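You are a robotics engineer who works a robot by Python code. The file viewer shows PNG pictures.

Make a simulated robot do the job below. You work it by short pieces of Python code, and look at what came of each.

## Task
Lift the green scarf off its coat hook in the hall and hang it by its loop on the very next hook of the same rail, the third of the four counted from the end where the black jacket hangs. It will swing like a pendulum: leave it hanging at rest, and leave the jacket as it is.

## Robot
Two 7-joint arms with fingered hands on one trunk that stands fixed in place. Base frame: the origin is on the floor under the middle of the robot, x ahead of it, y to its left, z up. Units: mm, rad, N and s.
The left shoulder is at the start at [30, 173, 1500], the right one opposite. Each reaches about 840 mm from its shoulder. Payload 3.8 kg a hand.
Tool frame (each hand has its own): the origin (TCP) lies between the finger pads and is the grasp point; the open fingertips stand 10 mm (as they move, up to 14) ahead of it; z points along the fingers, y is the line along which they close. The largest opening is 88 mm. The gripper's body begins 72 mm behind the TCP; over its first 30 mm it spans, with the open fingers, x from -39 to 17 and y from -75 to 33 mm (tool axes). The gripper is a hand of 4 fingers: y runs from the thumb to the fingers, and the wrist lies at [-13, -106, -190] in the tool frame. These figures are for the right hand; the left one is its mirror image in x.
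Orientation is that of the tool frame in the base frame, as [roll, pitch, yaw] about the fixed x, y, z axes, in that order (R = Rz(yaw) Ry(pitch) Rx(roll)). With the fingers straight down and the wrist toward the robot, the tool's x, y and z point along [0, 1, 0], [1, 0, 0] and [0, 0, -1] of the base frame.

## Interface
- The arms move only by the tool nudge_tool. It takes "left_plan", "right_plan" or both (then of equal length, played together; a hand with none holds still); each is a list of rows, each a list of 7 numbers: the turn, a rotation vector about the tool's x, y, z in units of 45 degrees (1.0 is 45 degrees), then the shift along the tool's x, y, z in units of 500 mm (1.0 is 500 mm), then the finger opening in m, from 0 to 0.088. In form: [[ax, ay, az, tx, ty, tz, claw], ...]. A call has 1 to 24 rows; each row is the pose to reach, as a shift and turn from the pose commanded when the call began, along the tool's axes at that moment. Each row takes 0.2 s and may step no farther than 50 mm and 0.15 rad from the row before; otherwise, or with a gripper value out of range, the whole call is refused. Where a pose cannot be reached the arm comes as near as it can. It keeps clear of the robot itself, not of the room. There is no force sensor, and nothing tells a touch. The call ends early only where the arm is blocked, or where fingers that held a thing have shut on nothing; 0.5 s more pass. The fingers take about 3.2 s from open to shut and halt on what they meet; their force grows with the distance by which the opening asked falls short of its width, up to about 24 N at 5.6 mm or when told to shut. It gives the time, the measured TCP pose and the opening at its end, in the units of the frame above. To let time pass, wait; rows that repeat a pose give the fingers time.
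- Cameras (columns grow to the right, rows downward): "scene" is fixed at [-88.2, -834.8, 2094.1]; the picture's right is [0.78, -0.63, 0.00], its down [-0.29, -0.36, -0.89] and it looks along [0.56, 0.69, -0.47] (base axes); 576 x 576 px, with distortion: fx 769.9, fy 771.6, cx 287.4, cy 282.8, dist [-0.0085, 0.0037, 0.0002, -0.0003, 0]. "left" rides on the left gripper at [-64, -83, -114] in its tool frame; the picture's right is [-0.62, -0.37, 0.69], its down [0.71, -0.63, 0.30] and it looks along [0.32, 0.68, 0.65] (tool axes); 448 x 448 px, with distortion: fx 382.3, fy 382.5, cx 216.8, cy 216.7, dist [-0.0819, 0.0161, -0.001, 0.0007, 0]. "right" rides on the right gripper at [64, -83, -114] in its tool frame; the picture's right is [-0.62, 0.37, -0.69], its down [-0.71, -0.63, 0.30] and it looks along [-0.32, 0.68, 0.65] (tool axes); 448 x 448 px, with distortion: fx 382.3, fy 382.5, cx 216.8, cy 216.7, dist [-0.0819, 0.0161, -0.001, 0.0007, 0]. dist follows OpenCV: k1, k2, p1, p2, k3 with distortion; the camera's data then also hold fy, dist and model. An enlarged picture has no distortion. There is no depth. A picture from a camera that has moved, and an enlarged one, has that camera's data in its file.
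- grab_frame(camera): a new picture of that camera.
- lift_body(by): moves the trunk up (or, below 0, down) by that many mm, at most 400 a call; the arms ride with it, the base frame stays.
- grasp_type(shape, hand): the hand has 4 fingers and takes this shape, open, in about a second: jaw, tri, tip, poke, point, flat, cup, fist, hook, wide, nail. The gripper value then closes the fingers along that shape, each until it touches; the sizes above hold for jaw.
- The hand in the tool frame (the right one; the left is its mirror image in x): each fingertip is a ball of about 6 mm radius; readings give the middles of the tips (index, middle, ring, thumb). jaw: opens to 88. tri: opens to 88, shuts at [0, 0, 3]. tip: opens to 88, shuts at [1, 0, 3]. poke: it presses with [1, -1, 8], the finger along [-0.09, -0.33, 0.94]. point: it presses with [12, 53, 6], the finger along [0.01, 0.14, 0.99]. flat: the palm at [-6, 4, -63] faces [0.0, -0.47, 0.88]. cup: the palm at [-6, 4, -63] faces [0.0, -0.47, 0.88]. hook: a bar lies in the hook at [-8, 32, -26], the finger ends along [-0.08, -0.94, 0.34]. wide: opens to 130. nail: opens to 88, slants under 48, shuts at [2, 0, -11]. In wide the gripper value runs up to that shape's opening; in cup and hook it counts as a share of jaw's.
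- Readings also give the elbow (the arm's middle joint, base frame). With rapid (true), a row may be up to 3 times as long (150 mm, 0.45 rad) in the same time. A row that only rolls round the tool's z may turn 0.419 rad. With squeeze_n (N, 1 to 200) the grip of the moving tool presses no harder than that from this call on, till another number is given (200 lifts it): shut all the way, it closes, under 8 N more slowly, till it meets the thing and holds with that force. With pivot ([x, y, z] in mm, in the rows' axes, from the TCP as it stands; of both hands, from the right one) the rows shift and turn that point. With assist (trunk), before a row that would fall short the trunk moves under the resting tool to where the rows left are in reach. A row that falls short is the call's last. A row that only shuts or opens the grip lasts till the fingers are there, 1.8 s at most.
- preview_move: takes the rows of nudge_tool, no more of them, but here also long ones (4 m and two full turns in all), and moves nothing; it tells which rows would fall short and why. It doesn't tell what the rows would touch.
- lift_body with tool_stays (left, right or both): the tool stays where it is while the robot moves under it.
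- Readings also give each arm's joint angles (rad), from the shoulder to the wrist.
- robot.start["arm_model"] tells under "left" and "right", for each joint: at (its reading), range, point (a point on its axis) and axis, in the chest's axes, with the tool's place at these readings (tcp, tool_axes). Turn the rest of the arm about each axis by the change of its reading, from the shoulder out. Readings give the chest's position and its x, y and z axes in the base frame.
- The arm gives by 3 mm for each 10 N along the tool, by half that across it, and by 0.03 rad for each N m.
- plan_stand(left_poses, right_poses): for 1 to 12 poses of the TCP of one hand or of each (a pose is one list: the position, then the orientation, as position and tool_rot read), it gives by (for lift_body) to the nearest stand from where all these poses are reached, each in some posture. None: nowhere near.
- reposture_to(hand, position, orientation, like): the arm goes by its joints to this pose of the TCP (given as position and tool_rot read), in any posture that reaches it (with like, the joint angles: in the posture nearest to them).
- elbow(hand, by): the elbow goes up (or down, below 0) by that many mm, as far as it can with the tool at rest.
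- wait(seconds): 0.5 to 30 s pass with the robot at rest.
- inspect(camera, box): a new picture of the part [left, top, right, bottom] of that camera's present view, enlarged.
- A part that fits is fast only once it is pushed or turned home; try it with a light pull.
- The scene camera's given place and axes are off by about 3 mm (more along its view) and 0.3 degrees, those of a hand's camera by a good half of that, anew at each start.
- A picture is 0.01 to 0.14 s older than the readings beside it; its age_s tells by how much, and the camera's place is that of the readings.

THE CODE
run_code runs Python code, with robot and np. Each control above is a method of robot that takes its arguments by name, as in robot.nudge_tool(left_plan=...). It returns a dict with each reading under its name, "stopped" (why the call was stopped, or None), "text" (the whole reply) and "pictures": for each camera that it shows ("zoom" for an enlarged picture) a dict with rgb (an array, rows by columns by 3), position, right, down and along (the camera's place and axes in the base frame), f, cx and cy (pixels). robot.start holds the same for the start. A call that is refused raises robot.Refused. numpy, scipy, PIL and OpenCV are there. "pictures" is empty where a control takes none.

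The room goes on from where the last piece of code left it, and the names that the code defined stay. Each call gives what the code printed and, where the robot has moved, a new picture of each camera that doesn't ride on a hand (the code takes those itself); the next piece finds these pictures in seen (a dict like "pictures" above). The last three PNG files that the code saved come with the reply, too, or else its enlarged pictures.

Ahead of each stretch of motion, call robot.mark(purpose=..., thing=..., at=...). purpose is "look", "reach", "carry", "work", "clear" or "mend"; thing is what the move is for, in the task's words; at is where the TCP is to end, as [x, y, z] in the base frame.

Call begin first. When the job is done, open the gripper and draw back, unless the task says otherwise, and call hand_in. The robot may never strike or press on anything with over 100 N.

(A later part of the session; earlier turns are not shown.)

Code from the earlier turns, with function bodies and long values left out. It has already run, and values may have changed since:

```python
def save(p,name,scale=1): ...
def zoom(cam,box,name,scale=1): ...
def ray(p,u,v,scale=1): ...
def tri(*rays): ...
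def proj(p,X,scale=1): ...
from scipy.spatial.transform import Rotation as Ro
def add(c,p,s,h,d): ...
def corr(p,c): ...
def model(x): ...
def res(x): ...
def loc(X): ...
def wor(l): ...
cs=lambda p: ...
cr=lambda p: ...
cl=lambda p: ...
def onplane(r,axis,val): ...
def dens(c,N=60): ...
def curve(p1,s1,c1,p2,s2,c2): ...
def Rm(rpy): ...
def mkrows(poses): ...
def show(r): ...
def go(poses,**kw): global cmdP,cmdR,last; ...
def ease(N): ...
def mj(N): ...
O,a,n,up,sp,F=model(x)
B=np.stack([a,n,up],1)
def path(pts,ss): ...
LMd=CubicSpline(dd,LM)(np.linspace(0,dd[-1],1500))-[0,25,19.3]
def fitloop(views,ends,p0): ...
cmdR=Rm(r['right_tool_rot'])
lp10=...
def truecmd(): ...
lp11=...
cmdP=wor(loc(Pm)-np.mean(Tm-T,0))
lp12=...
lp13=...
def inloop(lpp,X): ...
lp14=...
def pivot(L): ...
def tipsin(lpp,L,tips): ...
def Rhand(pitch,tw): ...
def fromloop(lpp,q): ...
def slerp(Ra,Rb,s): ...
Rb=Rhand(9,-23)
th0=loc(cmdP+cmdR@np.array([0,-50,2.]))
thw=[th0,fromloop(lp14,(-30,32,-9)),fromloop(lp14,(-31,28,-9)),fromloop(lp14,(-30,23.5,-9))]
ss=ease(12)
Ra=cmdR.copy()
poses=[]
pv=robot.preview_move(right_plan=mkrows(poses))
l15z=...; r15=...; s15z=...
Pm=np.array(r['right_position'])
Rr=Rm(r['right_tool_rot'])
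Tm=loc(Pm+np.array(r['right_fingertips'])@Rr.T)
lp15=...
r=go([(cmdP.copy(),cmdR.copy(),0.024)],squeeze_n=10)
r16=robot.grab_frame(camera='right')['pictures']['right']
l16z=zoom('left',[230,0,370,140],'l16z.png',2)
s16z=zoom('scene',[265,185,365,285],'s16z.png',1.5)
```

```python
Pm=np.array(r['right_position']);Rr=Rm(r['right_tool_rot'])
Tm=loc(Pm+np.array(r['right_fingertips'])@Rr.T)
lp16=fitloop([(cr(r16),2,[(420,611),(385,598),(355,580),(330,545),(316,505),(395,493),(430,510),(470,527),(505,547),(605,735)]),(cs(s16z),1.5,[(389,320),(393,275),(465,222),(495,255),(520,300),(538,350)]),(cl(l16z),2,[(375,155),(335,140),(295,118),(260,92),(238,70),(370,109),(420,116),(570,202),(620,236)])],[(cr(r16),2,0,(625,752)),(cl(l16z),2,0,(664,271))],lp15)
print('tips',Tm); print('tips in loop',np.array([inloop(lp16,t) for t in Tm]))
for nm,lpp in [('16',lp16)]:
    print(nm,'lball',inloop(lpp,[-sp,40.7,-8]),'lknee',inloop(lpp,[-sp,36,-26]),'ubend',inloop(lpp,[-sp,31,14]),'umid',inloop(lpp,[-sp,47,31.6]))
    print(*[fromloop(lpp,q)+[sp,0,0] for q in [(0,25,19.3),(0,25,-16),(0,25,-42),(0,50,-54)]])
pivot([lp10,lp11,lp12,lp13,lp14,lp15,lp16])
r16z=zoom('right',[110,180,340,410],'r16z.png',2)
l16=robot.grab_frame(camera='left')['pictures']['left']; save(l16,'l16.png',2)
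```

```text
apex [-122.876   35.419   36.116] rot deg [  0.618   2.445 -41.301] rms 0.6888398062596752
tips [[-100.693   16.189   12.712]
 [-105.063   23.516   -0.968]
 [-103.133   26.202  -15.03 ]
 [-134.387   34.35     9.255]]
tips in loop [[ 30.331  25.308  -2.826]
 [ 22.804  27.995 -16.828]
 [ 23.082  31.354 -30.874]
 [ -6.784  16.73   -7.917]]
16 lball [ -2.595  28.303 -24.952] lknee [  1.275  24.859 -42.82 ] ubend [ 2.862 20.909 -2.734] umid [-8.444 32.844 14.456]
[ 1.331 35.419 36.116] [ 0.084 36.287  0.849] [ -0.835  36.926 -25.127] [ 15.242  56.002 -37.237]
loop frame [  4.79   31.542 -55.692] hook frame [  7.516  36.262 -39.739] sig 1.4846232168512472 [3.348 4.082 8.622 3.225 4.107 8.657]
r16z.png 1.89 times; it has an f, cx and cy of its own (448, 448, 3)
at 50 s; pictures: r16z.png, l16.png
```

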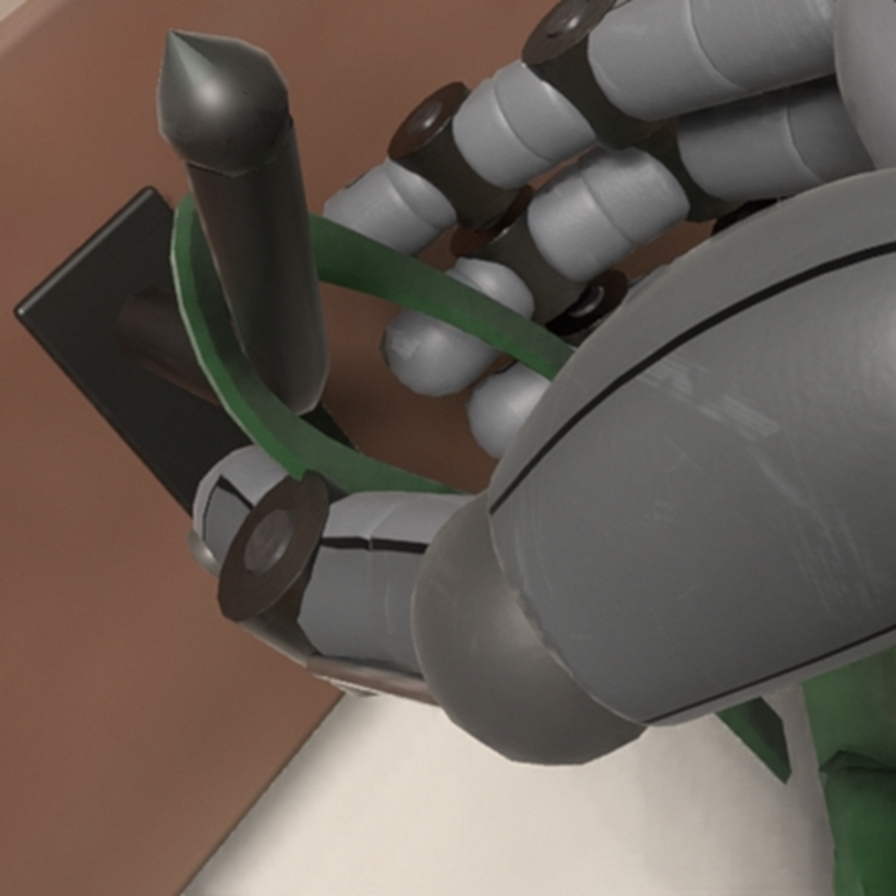

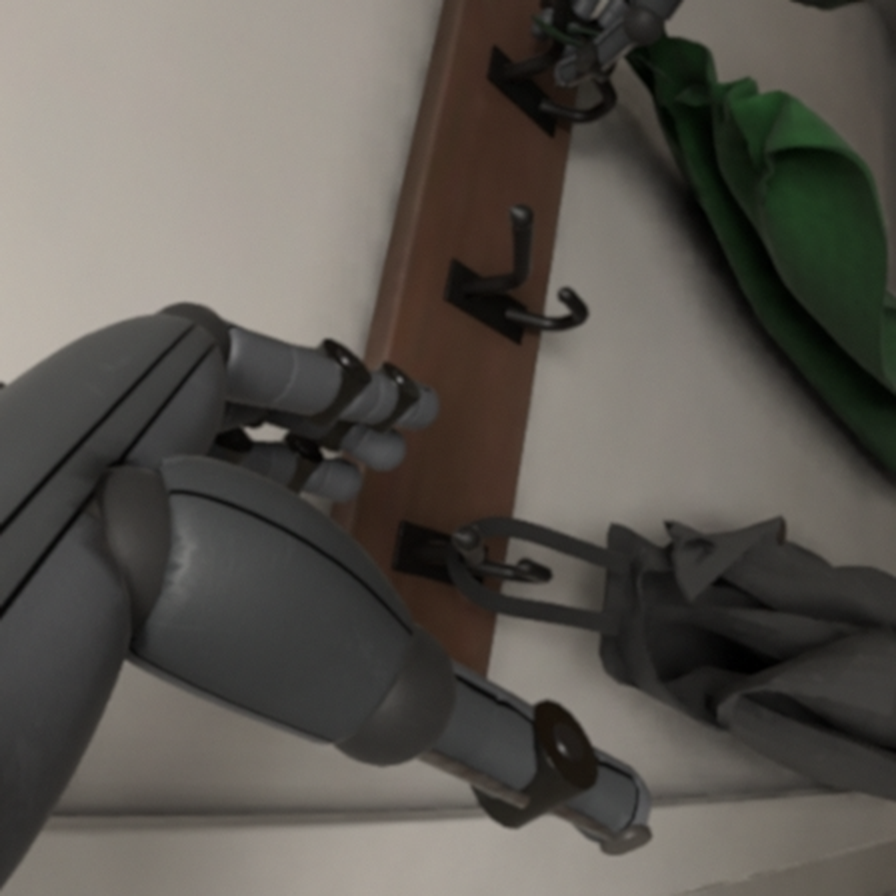

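```python
L0=loc(cmdP); L1=L0+[-3,-1,15]
robot.mark(purpose='mend',thing='the loop of the green scarf, up off the lower prong',at=wor(L1).tolist())
Rk=cmdR.copy()
r=go([(wor(L0+(L1-L0)*s),Rk,0.024) for s in ease(7)])
r17=robot.grab_frame(camera='right')['pictures']['right']; save(r17,'r17.png',2)
l17z=zoom('left',[230,0,370,140],'l17z.png',2)
s17z=zoom('scene',[265,185,365,285],'s17z.png',1.5)
```

```text
t 52.8 stopped None loc [-124.389   28.608   20.572] cmd [-123.468   29.493   22.039] rot err [-0.004 -0.007  0.002] w 24.4
tips [[5.4, 19.4, 2.4], [-9.3, 16.2, 2.7], [-22.7, 13.4, 0.1], [0.1, -17.6, 2.3]] q [-0.506, 0.648, -0.367, 1.552, -0.737, -0.456, 1.983] elbow [227.2, -162.4, 1754.8] chest [0.4, 0.8, 1500.2] left [399.3, 155.4, 1723.3]
l17z.png 3.03 times; it has an f, cx and cy of its own (448, 448, 3)
s17z.png 5.76 times; it has an f, cx and cy of its own (576, 576, 3)
at 53 s; pictures: scene, r17.png, l17z.png, s17z.png
```

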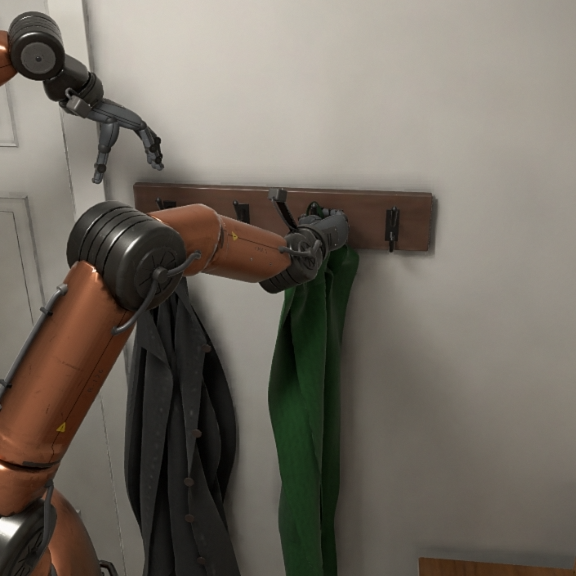

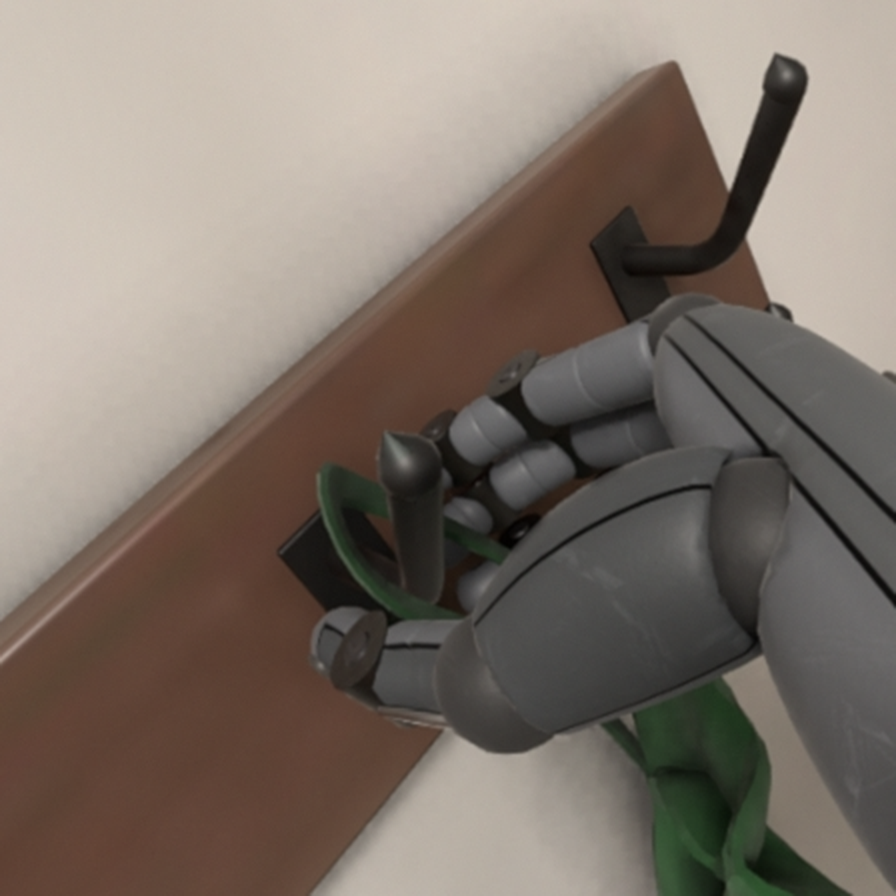

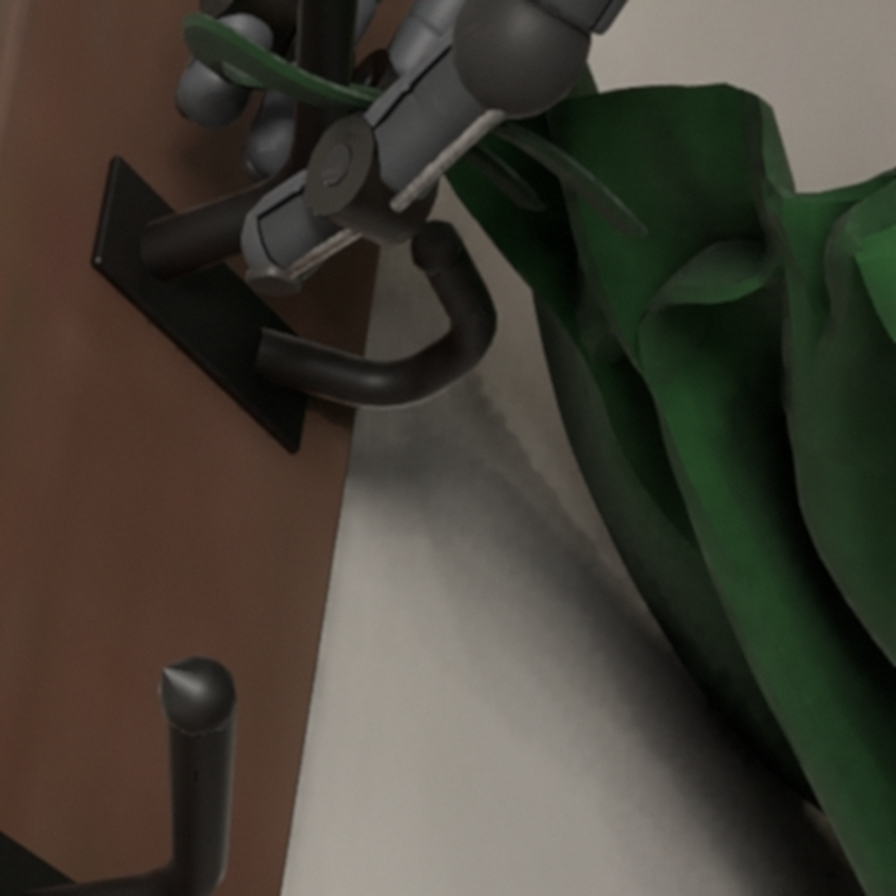

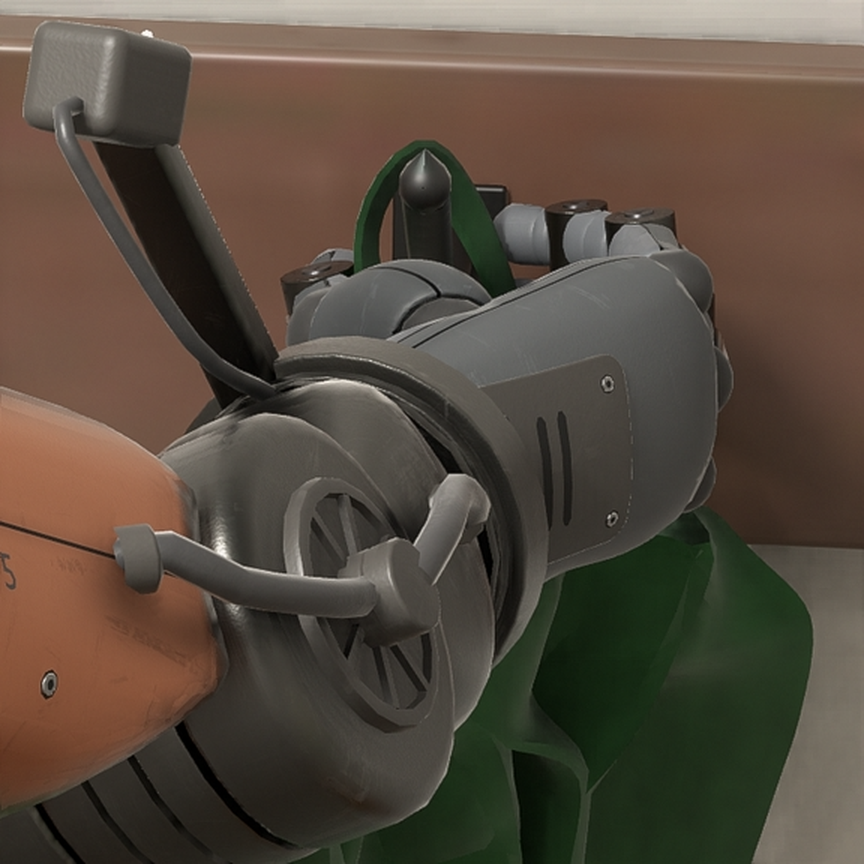

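```python
Pm=np.array(r['right_position']);Rr=Rm(r['right_tool_rot'])
Tm=loc(Pm+np.array(r['right_fingertips'])@Rr.T)
lp17=fitloop([(cr(r17),2,[(430,611),(395,598),(365,578),(342,548),(329,510),(350,490),(375,502),(460,533),(495,552),(620,737)]),(cs(s17z),1.5,[(367,250),(371,205),(390,172),(428,146),(458,180),(478,225),(493,275)]),(cl(l17z),2,[(345,96),(305,85),(265,67),(225,47),(200,30),(540,150),(590,188),(495,165)])],[(cl(l17z),2,0,(644,231)),(cl(l17z),2,-1,(540,207))],lp16)
def rep(lpp):
    print('tips',Tm); print('tips in loop',np.array([inloop(lpp,t) for t in Tm]))
    print('lball',inloop(lpp,[-sp,40.7,-8]),'lknee',inloop(lpp,[-sp,36,-26]),'ubend',inloop(lpp,[-sp,31,14]),'umid',inloop(lpp,[-sp,47,31.6]))
    print(*[fromloop(lpp,q)+[sp,0,0] for q in [(0,25,19.3),(0,25,-16),(0,25,-42),(0,50,-54)]])
    print('loop in tool',((wor(Ro.from_rotvec(lpp[3:]).apply(LMd)+lpp[:3])-Pm)@Rr)[::125])
rep(lp17)
r17z=zoom('right',[130,190,340,400],'r17z.png',2)
l17=robot.grab_frame(camera='left')['pictures']['left']; save(l17,'l17.png',2)
```

```text
apex [-127.414   36.93    49.613] rot deg [  1.34    7.031 -50.835] rms 0.8123450941325439
tips [[-107.748   18.108   25.481]
 [-109.906   21.291   10.934]
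 [-110.668   26.761   -1.859]
 [-141.505   33.306   20.32 ]]
tips in loop [[ 29.634  29.077  -1.402]
 [ 27.526  29.861 -16.28 ]
 [ 24.319  33.117 -29.444]
 [ -2.592  12.691 -10.891]]
lball [  5.815  31.624 -37.85 ] lknee [ 11.542  29.204 -55.383] ubend [ 10.736  24.824 -15.319] umid [-3.667 34.396  1.012]
[-3.207 36.93  49.613] [-6.64  39.446 14.571] [ -9.169  41.299 -11.24 ] [  9.028  57.949 -23.915]
loop in tool [[-48.449 -14.198 -29.587]
 [-34.21  -13.861 -30.147]
 [-20.032 -14.792 -28.983]
 [ -6.437 -17.287 -25.506]
 [  6.802 -19.135 -20.544]
 [ 20.058 -16.461 -16.393]
 [ 27.581  -5.998 -11.125]
 [ 19.109   3.464  -5.399]
 [  5.562   7.511  -5.889]
 [ -7.696   9.844 -10.587]
 [-21.221  10.559 -15.025]
 [-35.344  10.117 -16.922]]
r17z.png 2.08 times; it has an f, cx and cy of its own (448, 448, 3)
at 53 s; pictures: r17z.png, l17.png
```

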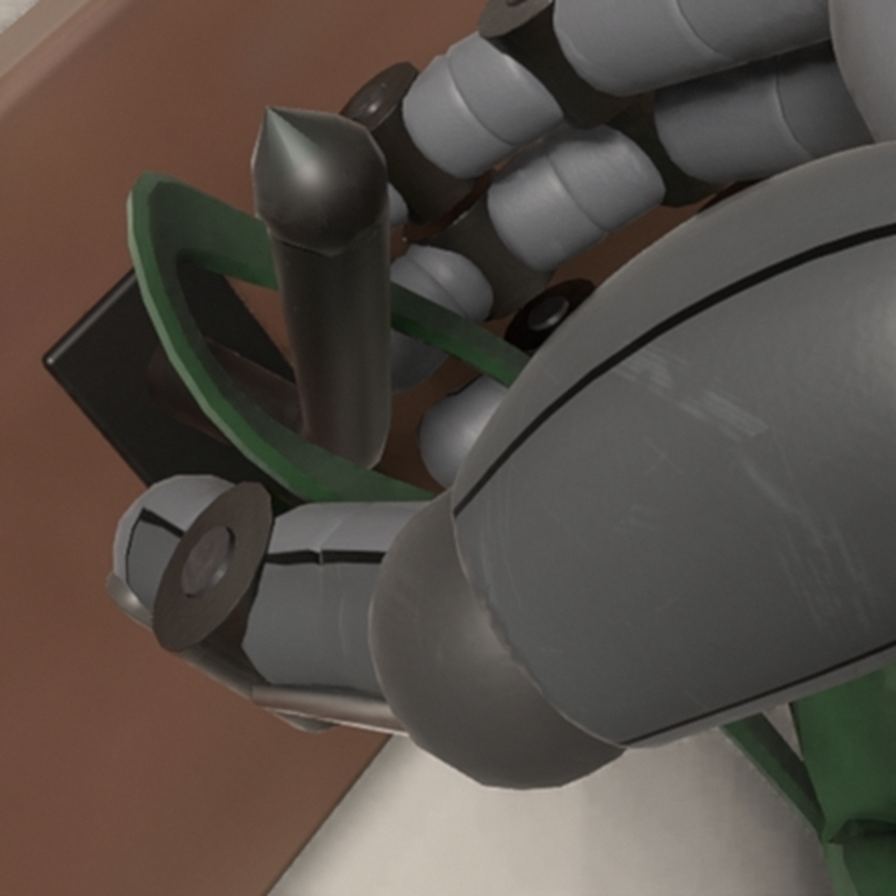

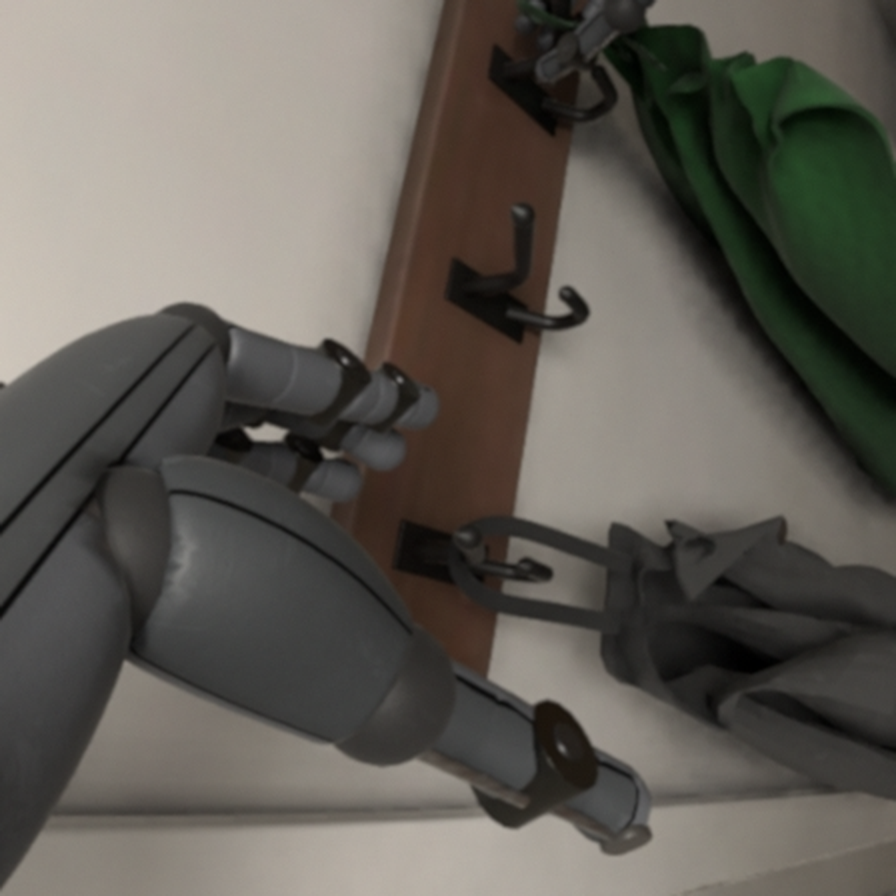

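```python
def about(q_tool,targets,Rend,N,g):
    q0=loc(cmdP+cmdR@q_tool); ss=ease(N); Ra=cmdR.copy(); out=[]
    for s,q in zip(ss,path([q0]+targets,ss)):
        Rk=slerp(Ra,Rend,s); out.append((wor(q)-Rk@q_tool,Rk,g))
    return out
qt=(wor(lp17[:3])-Pm)@Rr
poses=about(qt,[(-127,37,60),(-127,41,69)],Rhand(9,0),12,0.024)
print(loc(poses[-1][0]))
robot.mark(purpose='mend',thing='the loop of the green scarf, over the lower prong',at=poses[-1][0].tolist())
r=go(poses)
r18=robot.grab_frame(camera='right')['pictures']['right']; save(r18,'r18.png',2)
l18z=zoom('left',[230,0,370,140],'l18z.png',2)
s18z=zoom('scene',[265,175,365,275],'s18z.png',1.5)
```

```text
[-120.952   34.3     40.012]
t 55.7 stopped None loc [-121.132   33.696   39.172] cmd [-120.952   34.3     40.012] rot err [-0.008 -0.004 -0.001] w 24.4
tips [[4.7, 17.6, 3.3], [-9.3, 16.6, 2.6], [-23.0, 12.6, 0.0], [-1.3, -17.9, 1.6]] q [-1.059, 0.813, -0.96, 1.63, 0.199, -0.356, 1.597] elbow [174.2, -53.3, 1765.0] chest [0.6, 1.0, 1500.2] left [399.6, 155.6, 1723.2]
l18z.png 3.03 times; it has an f, cx and cy of its own (448, 448, 3)
s18z.png 5.76 times; it has an f, cx and cy of its own (576, 576, 3)
at 56 s; pictures: scene, r18.png, l18z.png, s18z.png
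```

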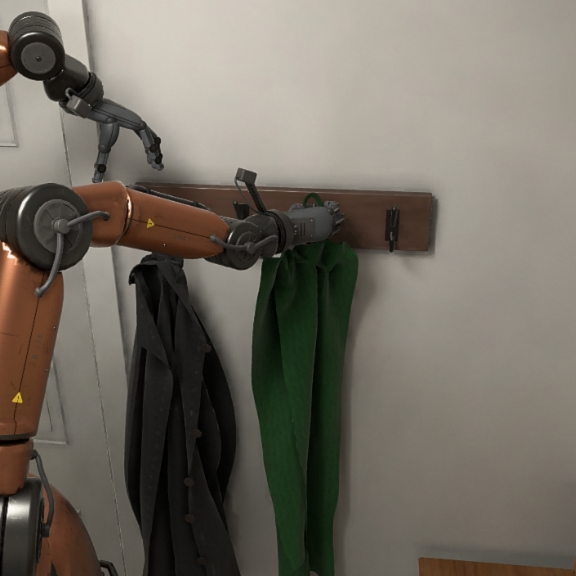

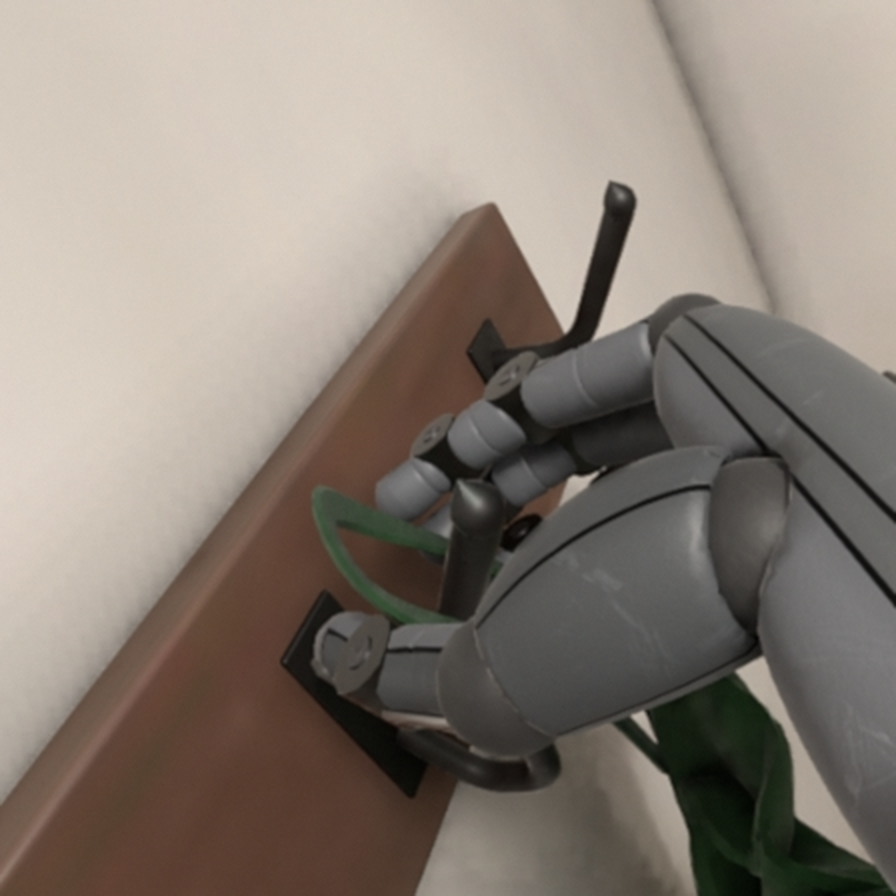

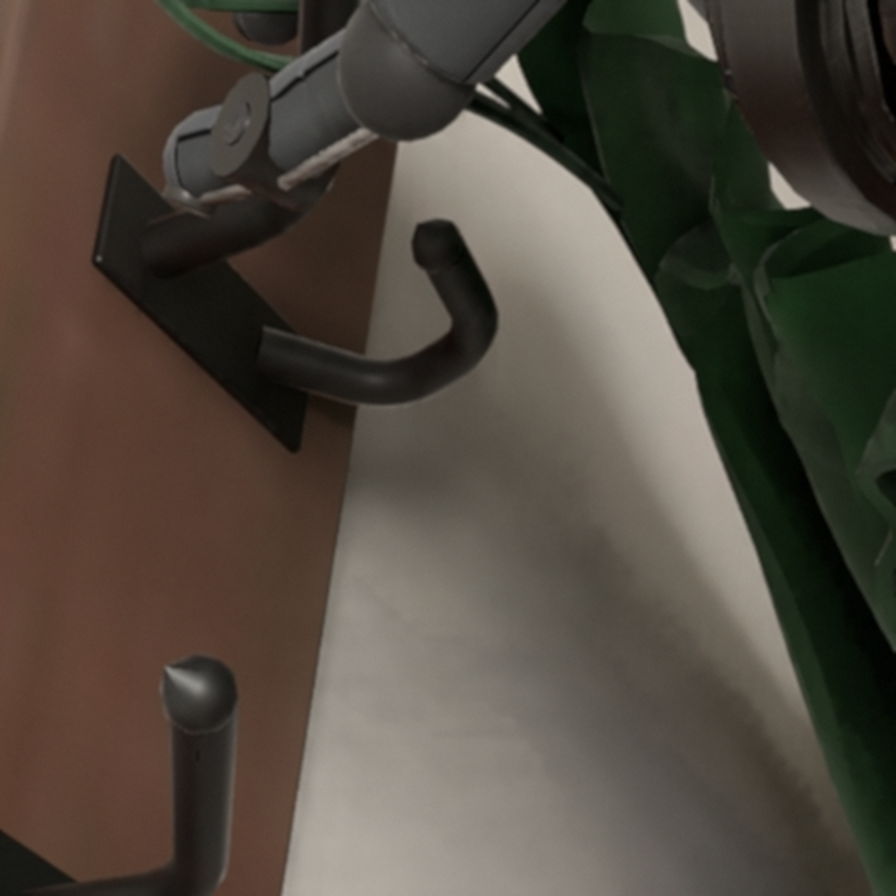

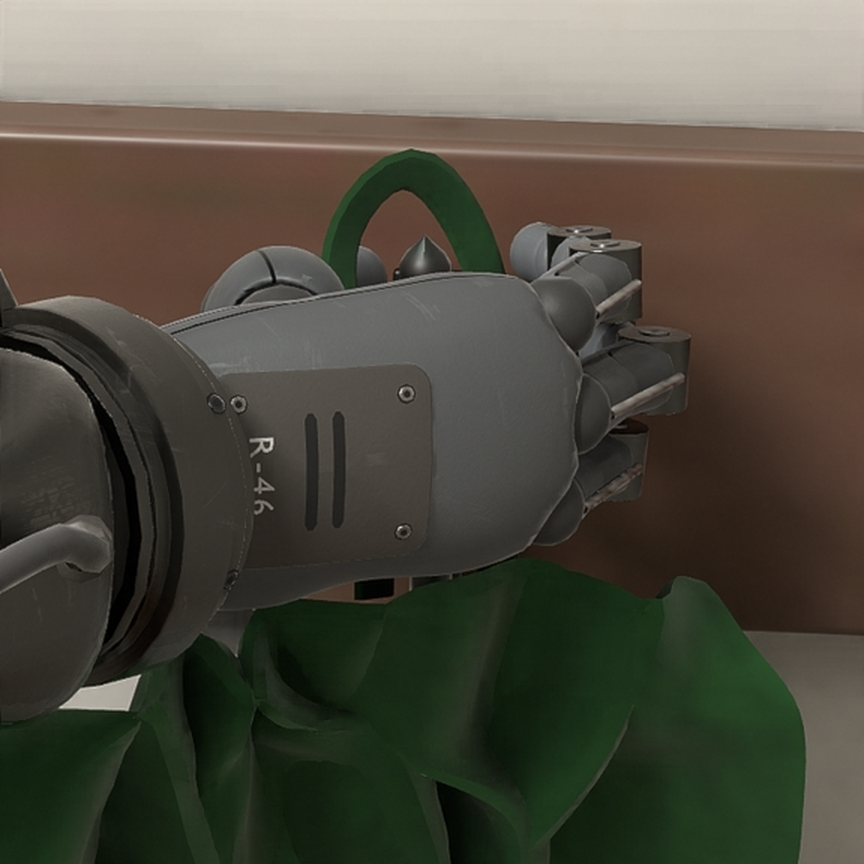

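```python
Pm=np.array(r['right_position']);Rr=Rm(r['right_tool_rot'])
Tm=loc(Pm+np.array(r['right_fingertips'])@Rr.T)
lp18=fitloop([(cr(r18),2,[(420,618),(390,604),(362,583),(340,555),(324,520),(350,515),(390,530),(430,543),(640,741)]),(cs(s18z),1.5,[(342,250),(355,212),(380,182),(412,169),(445,192),(468,228),(483,262)]),(cl(l18z),2,[(270,62),(230,48),(195,27),(172,5),(230,4),(280,4),(500,113),(550,148),(510,98)])],[(cl(l18z),2,0,(620,203)),(cs(s18z),1.5,0,(373,598))],np.r_[-127,41,69,0,5,-0.5]*[1,1,1,1,.017,1])
rep(lp18)
r18z=zoom('right',[130,190,370,430],'r18z.png',2)
l18=robot.grab_frame(camera='left')['pictures']['left']; save(l18,'l18.png',2)
```

```text
apex [-129.27    38.015   62.887] rot deg [  4.297   6.728 -33.406] rms 0.6675837791544645
tips [[-103.509   29.825   43.319]
 [-104.505   32.75    29.609]
 [-108.516   37.478   16.494]
 [-139.018   32.184   37.597]]
tips in loop [[ 28.377  31.699   3.067]
 [ 27.766  33.07  -10.906]
 [ 23.597  34.297 -24.747]
 [ -1.567  13.811  -6.017]]
lball [ 12.071  27.387 -50.746] lknee [ 17.001  22.802 -68.088] ubend [ 14.454  20.135 -27.946] umid [  3.424  34.11  -12.173]
[-5.063 38.015 62.887] [-8.216 41.679 27.92 ] [-10.538  44.378   2.165] [ 2.216 66.432 -8.788]
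loop in tool [[-52.038 -11.403 -32.35 ]
 [-37.79  -11.562 -31.916]
 [-23.767 -13.15  -29.905]
 [-10.537 -16.5   -25.794]
 [  2.253 -19.338 -20.168]
 [ 15.261 -17.602 -14.887]
 [ 22.721  -8.009  -8.094]
 [ 14.17    1.16   -2.02 ]
 [  0.826   5.756  -3.005]
 [-11.987   9.051  -8.321]
 [-25.135  10.724 -13.562]
 [-39.096  11.016 -16.437]]
r18z.png 1.80 times; it has an f, cx and cy of its own (448, 448, 3)
at 56 s; pictures: r18z.png, l18.png
```

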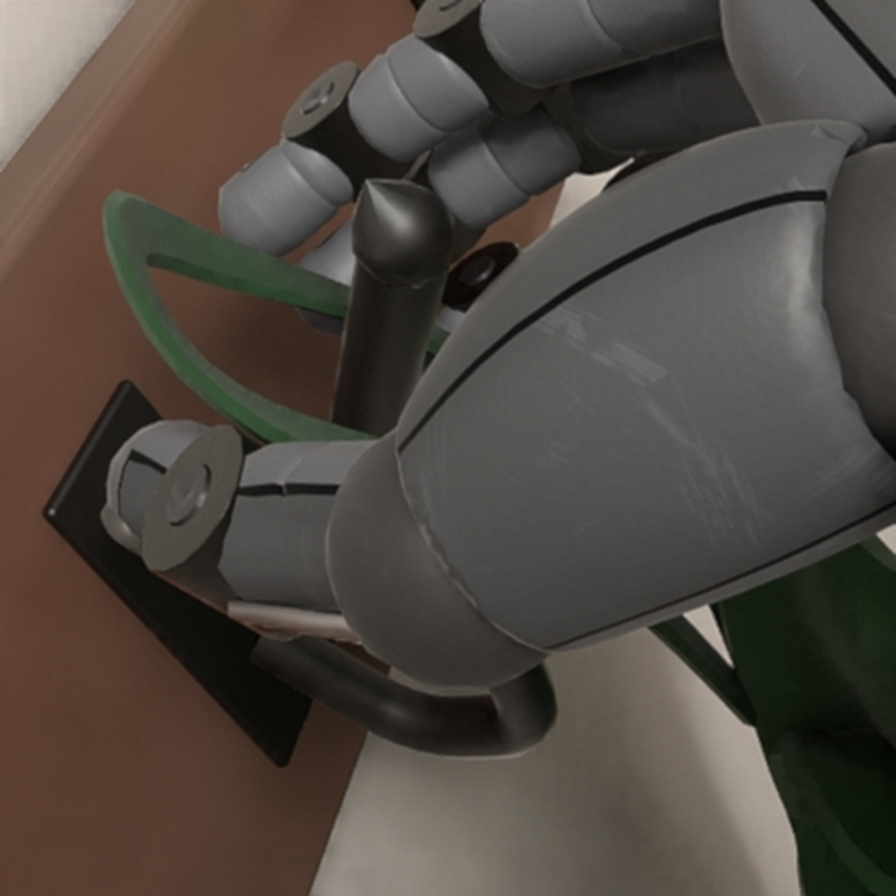

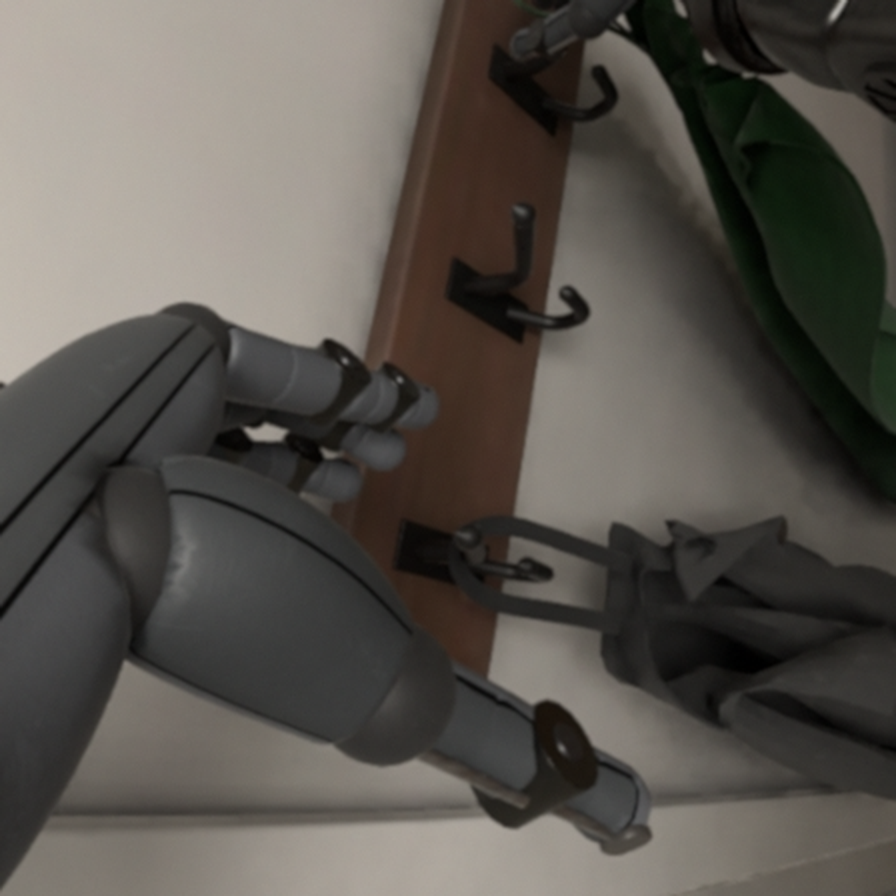

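```python
qt=(wor(lp18[:3])-Pm)@Rr
poses=about(qt,[(-128,46,66.5),(-127.3,55.5,64)],Rhand(17,12),11,0.024)
print(loc(poses[-1][0]))
pv=robot.preview_move(right_plan=mkrows(poses)); print(pv['text'])
robot.mark(purpose='mend',thing='the loop of the green scarf, in front of the lower prong',at=poses[-1][0].tolist())
r=go(poses)
r19=robot.grab_frame(camera='right')['pictures']['right']; save(r19,'r19.png',2)
l19z=zoom('left',[230,0,370,140],'l19z.png',2)
s19z=zoom('scene',[265,175,365,275],'s19z.png',1.5)
```

```text
[-119.186   56.073   39.894]
every row is in reach
right fingertips at the last pose, as now bent (base frame): [[663.0, 7.0, 1642.0], [660.0, 5.0, 1628.0], [652.0, 4.0, 1616.0], [642.0, 35.0, 1636.0]]
t 58.4 stopped None loc [-119.485   56.11    40.272] cmd [-119.186   56.073   39.894] rot err [-0.005 -0.003  0.002] w 24.3
tips [[4.7, 17.6, 3.3], [-9.3, 16.6, 2.6], [-23.0, 12.6, 0.0], [-1.3, -17.9, 1.6]] q [-1.286, 1.037, -1.333, 1.611, 0.469, -0.044, 1.592] elbow [140.5, 18.2, 1735.8] chest [0.5, 0.9, 1500.2] left [399.5, 155.6, 1723.2]
l19z.png 3.03 times; it has an f, cx and cy of its own (448, 448, 3)
s19z.png 5.76 times; it has an f, cx and cy of its own (576, 576, 3)
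at 58 s; pictures: scene, r19.png, l19z.png, s19z.png
```

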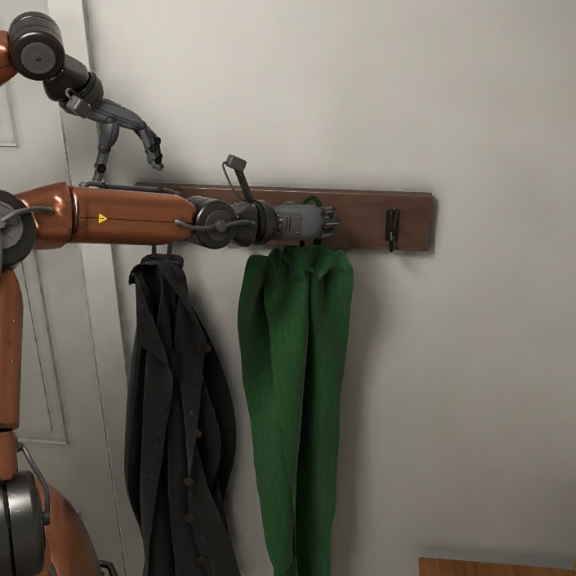

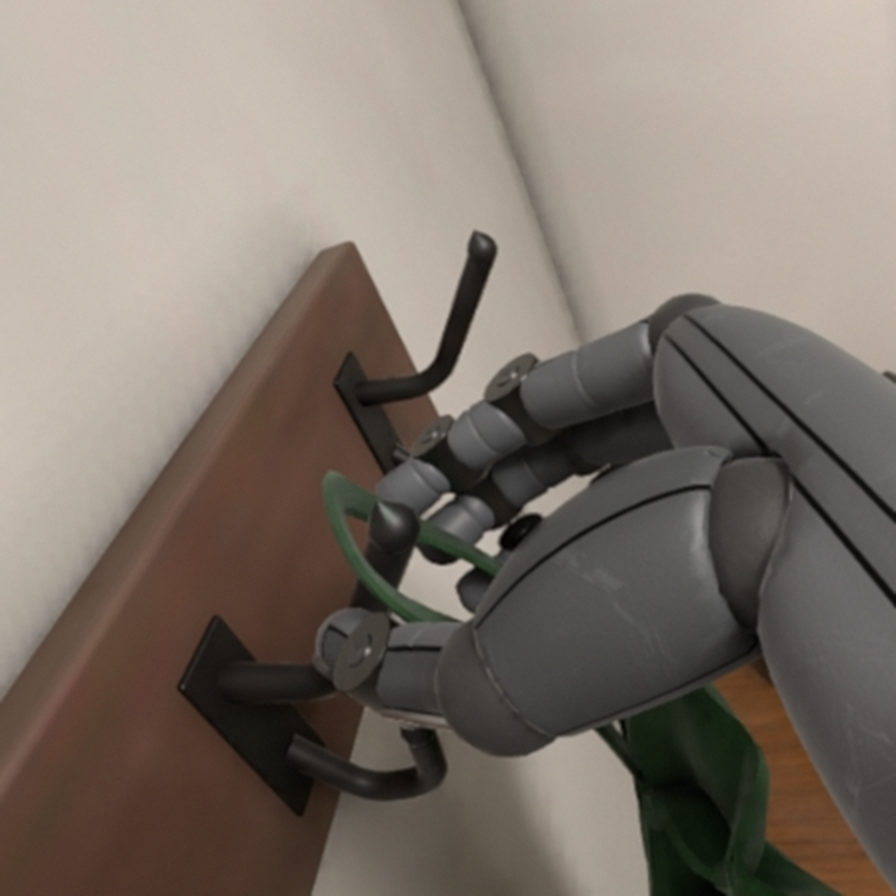

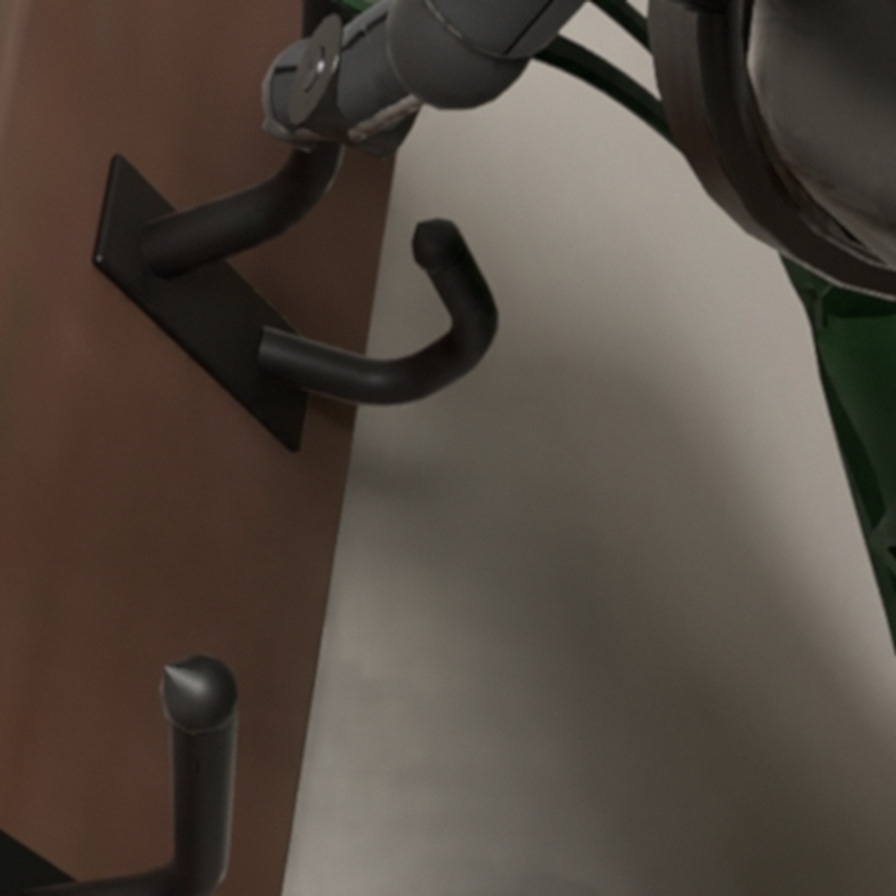

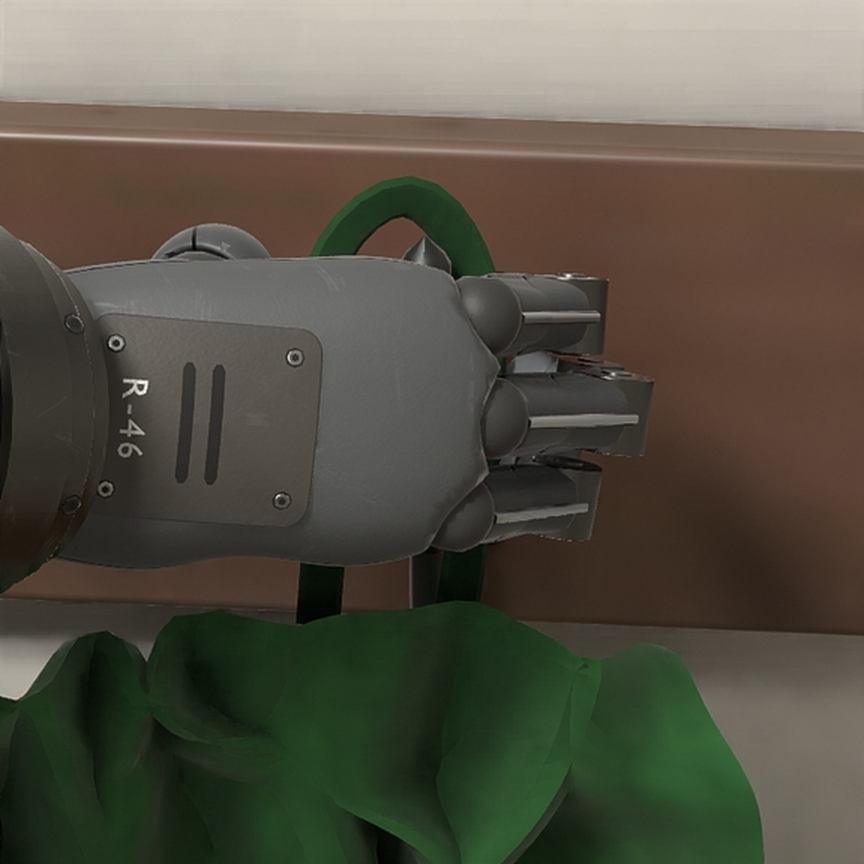

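```python
Pm=np.array(r['right_position']);Rr=Rm(r['right_tool_rot'])
Tm=loc(Pm+np.array(r['right_fingertips'])@Rr.T)
lp19=fitloop([(cr(r19),2,[(425,616),(395,600),(368,577),(347,546),(333,510),(350,497),(368,507),(440,541),(485,563),(620,751)]),(cs(s19z),1.5,[(340,245),(365,217),(405,197),(445,212),(468,255),(321,580),(319,615),(461,560),(459,595)]),(cl(l19z),2,[(560,50),(605,75),(650,108),(615,10),(640,30)])],[],np.r_[-127.3,55.5,64,.1,.1,-0.35])
rep(lp19); print(loc(r['right_elbow']),loc(r['left_position']))
```

```text
apex [-127.105   57.058   65.287] rot deg [  5.061   9.539 -20.92 ] rms 0.5005850982863256
tips [[-101.321   55.427   43.785]
 [-103.324   59.906   30.616]
 [-108.627   65.432   18.296]
 [-136.729   51.174   38.561]]
tips in loop [[ 28.126  31.619   2.126]
 [ 27.065  34.325 -11.623]
 [ 22.452  36.857 -25.142]
 [ -2.064  14.546  -7.681]]
lball [ 21.382   6.733 -50.386] lknee [ 26.215   1.354 -67.526] ubend [ 20.844  -1.062 -27.648] umid [ 12.153  14.808 -12.209]
[-2.898 57.058 65.287] [-8.05  61.147 30.605] [-11.844  64.159   5.06 ] [-4.541 88.809 -5.332]
loop in tool [[-53.496 -12.797 -26.637]
 [-39.276 -12.559 -27.594]
 [-25.084 -13.746 -26.954]
 [-11.428 -16.705 -24.144]
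 [  1.924 -19.158 -19.784]
 [ 15.33  -17.032 -15.801]
 [ 23.144  -7.2    -9.793]
 [ 14.97    1.762  -2.939]
 [  1.47    5.981  -2.632]
 [-11.887   8.89   -6.683]
 [-25.525  10.169 -10.621]
 [-39.702  10.058 -12.122]]
[-479.138  417.422  138.072] [-393.414  137.045  125.472]
at 58 s; pictures: none, as the robot has not moved
```

```python
qt=(wor(lp19[:3])-Pm)@Rr
def rolled(Rk,deg):
    M=B@Ro.from_rotvec([0,np.radians(deg),0]).as_matrix()@B.T; return M@Rk
Re=rolled(Rhand(18,12),-5)
poses=about(qt,[(-127.3,53.5,55),(-127.3,47,45.5),(-127.3,42.5,39.5)],Re,11,0.024)
Pe=poses[-1][0]; print(loc(Pe),'thumb',loc(Pe+Re@np.array([-1.3,-17.9,1.6])),'cam',loc(Pe+Re@np.array([64,-83,-114.])))
robot.mark(purpose='carry',thing='the green scarf, its loop down the third hook',at=Pe.tolist())
r=go(poses)
r20=robot.grab_frame(camera='right')['pictures']['right']; save(r20,'r20.png',2)
l20z=zoom('left',[230,0,370,140],'l20z.png',2)
s20z=zoom('scene',[265,185,365,285],'s20z.png',1.5)
```

```text
[-117.602   41.863   15.205] thumb [-134.661   37.045   11.975] cam [-225.214  111.312  102.253]
t 60.9 stopped None loc [-117.73    42.461   13.872] cmd [-117.602   41.863   15.205] rot err [-0.005 -0.005 -0.002] w 21.6
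tips [[5.1, 15.9, 3.4], [-9.2, 16.5, 3.5], [-23.5, 11.7, 0.4], [-1.0, -17.1, 2.4]] q [-1.26, 1.141, -1.332, 1.607, 0.494, -0.126, 1.597] elbow [152.6, 39.4, 1713.4] chest [0.6, 0.6, 1500.2] left [399.5, 155.2, 1723.3]
l20z.png 3.03 times; it has an f, cx and cy of its own (448, 448, 3)
s20z.png 5.76 times; it has an f, cx and cy of its own (576, 576, 3)
at 61 s; pictures: scene, r20.png, l20z.png, s20z.png
```

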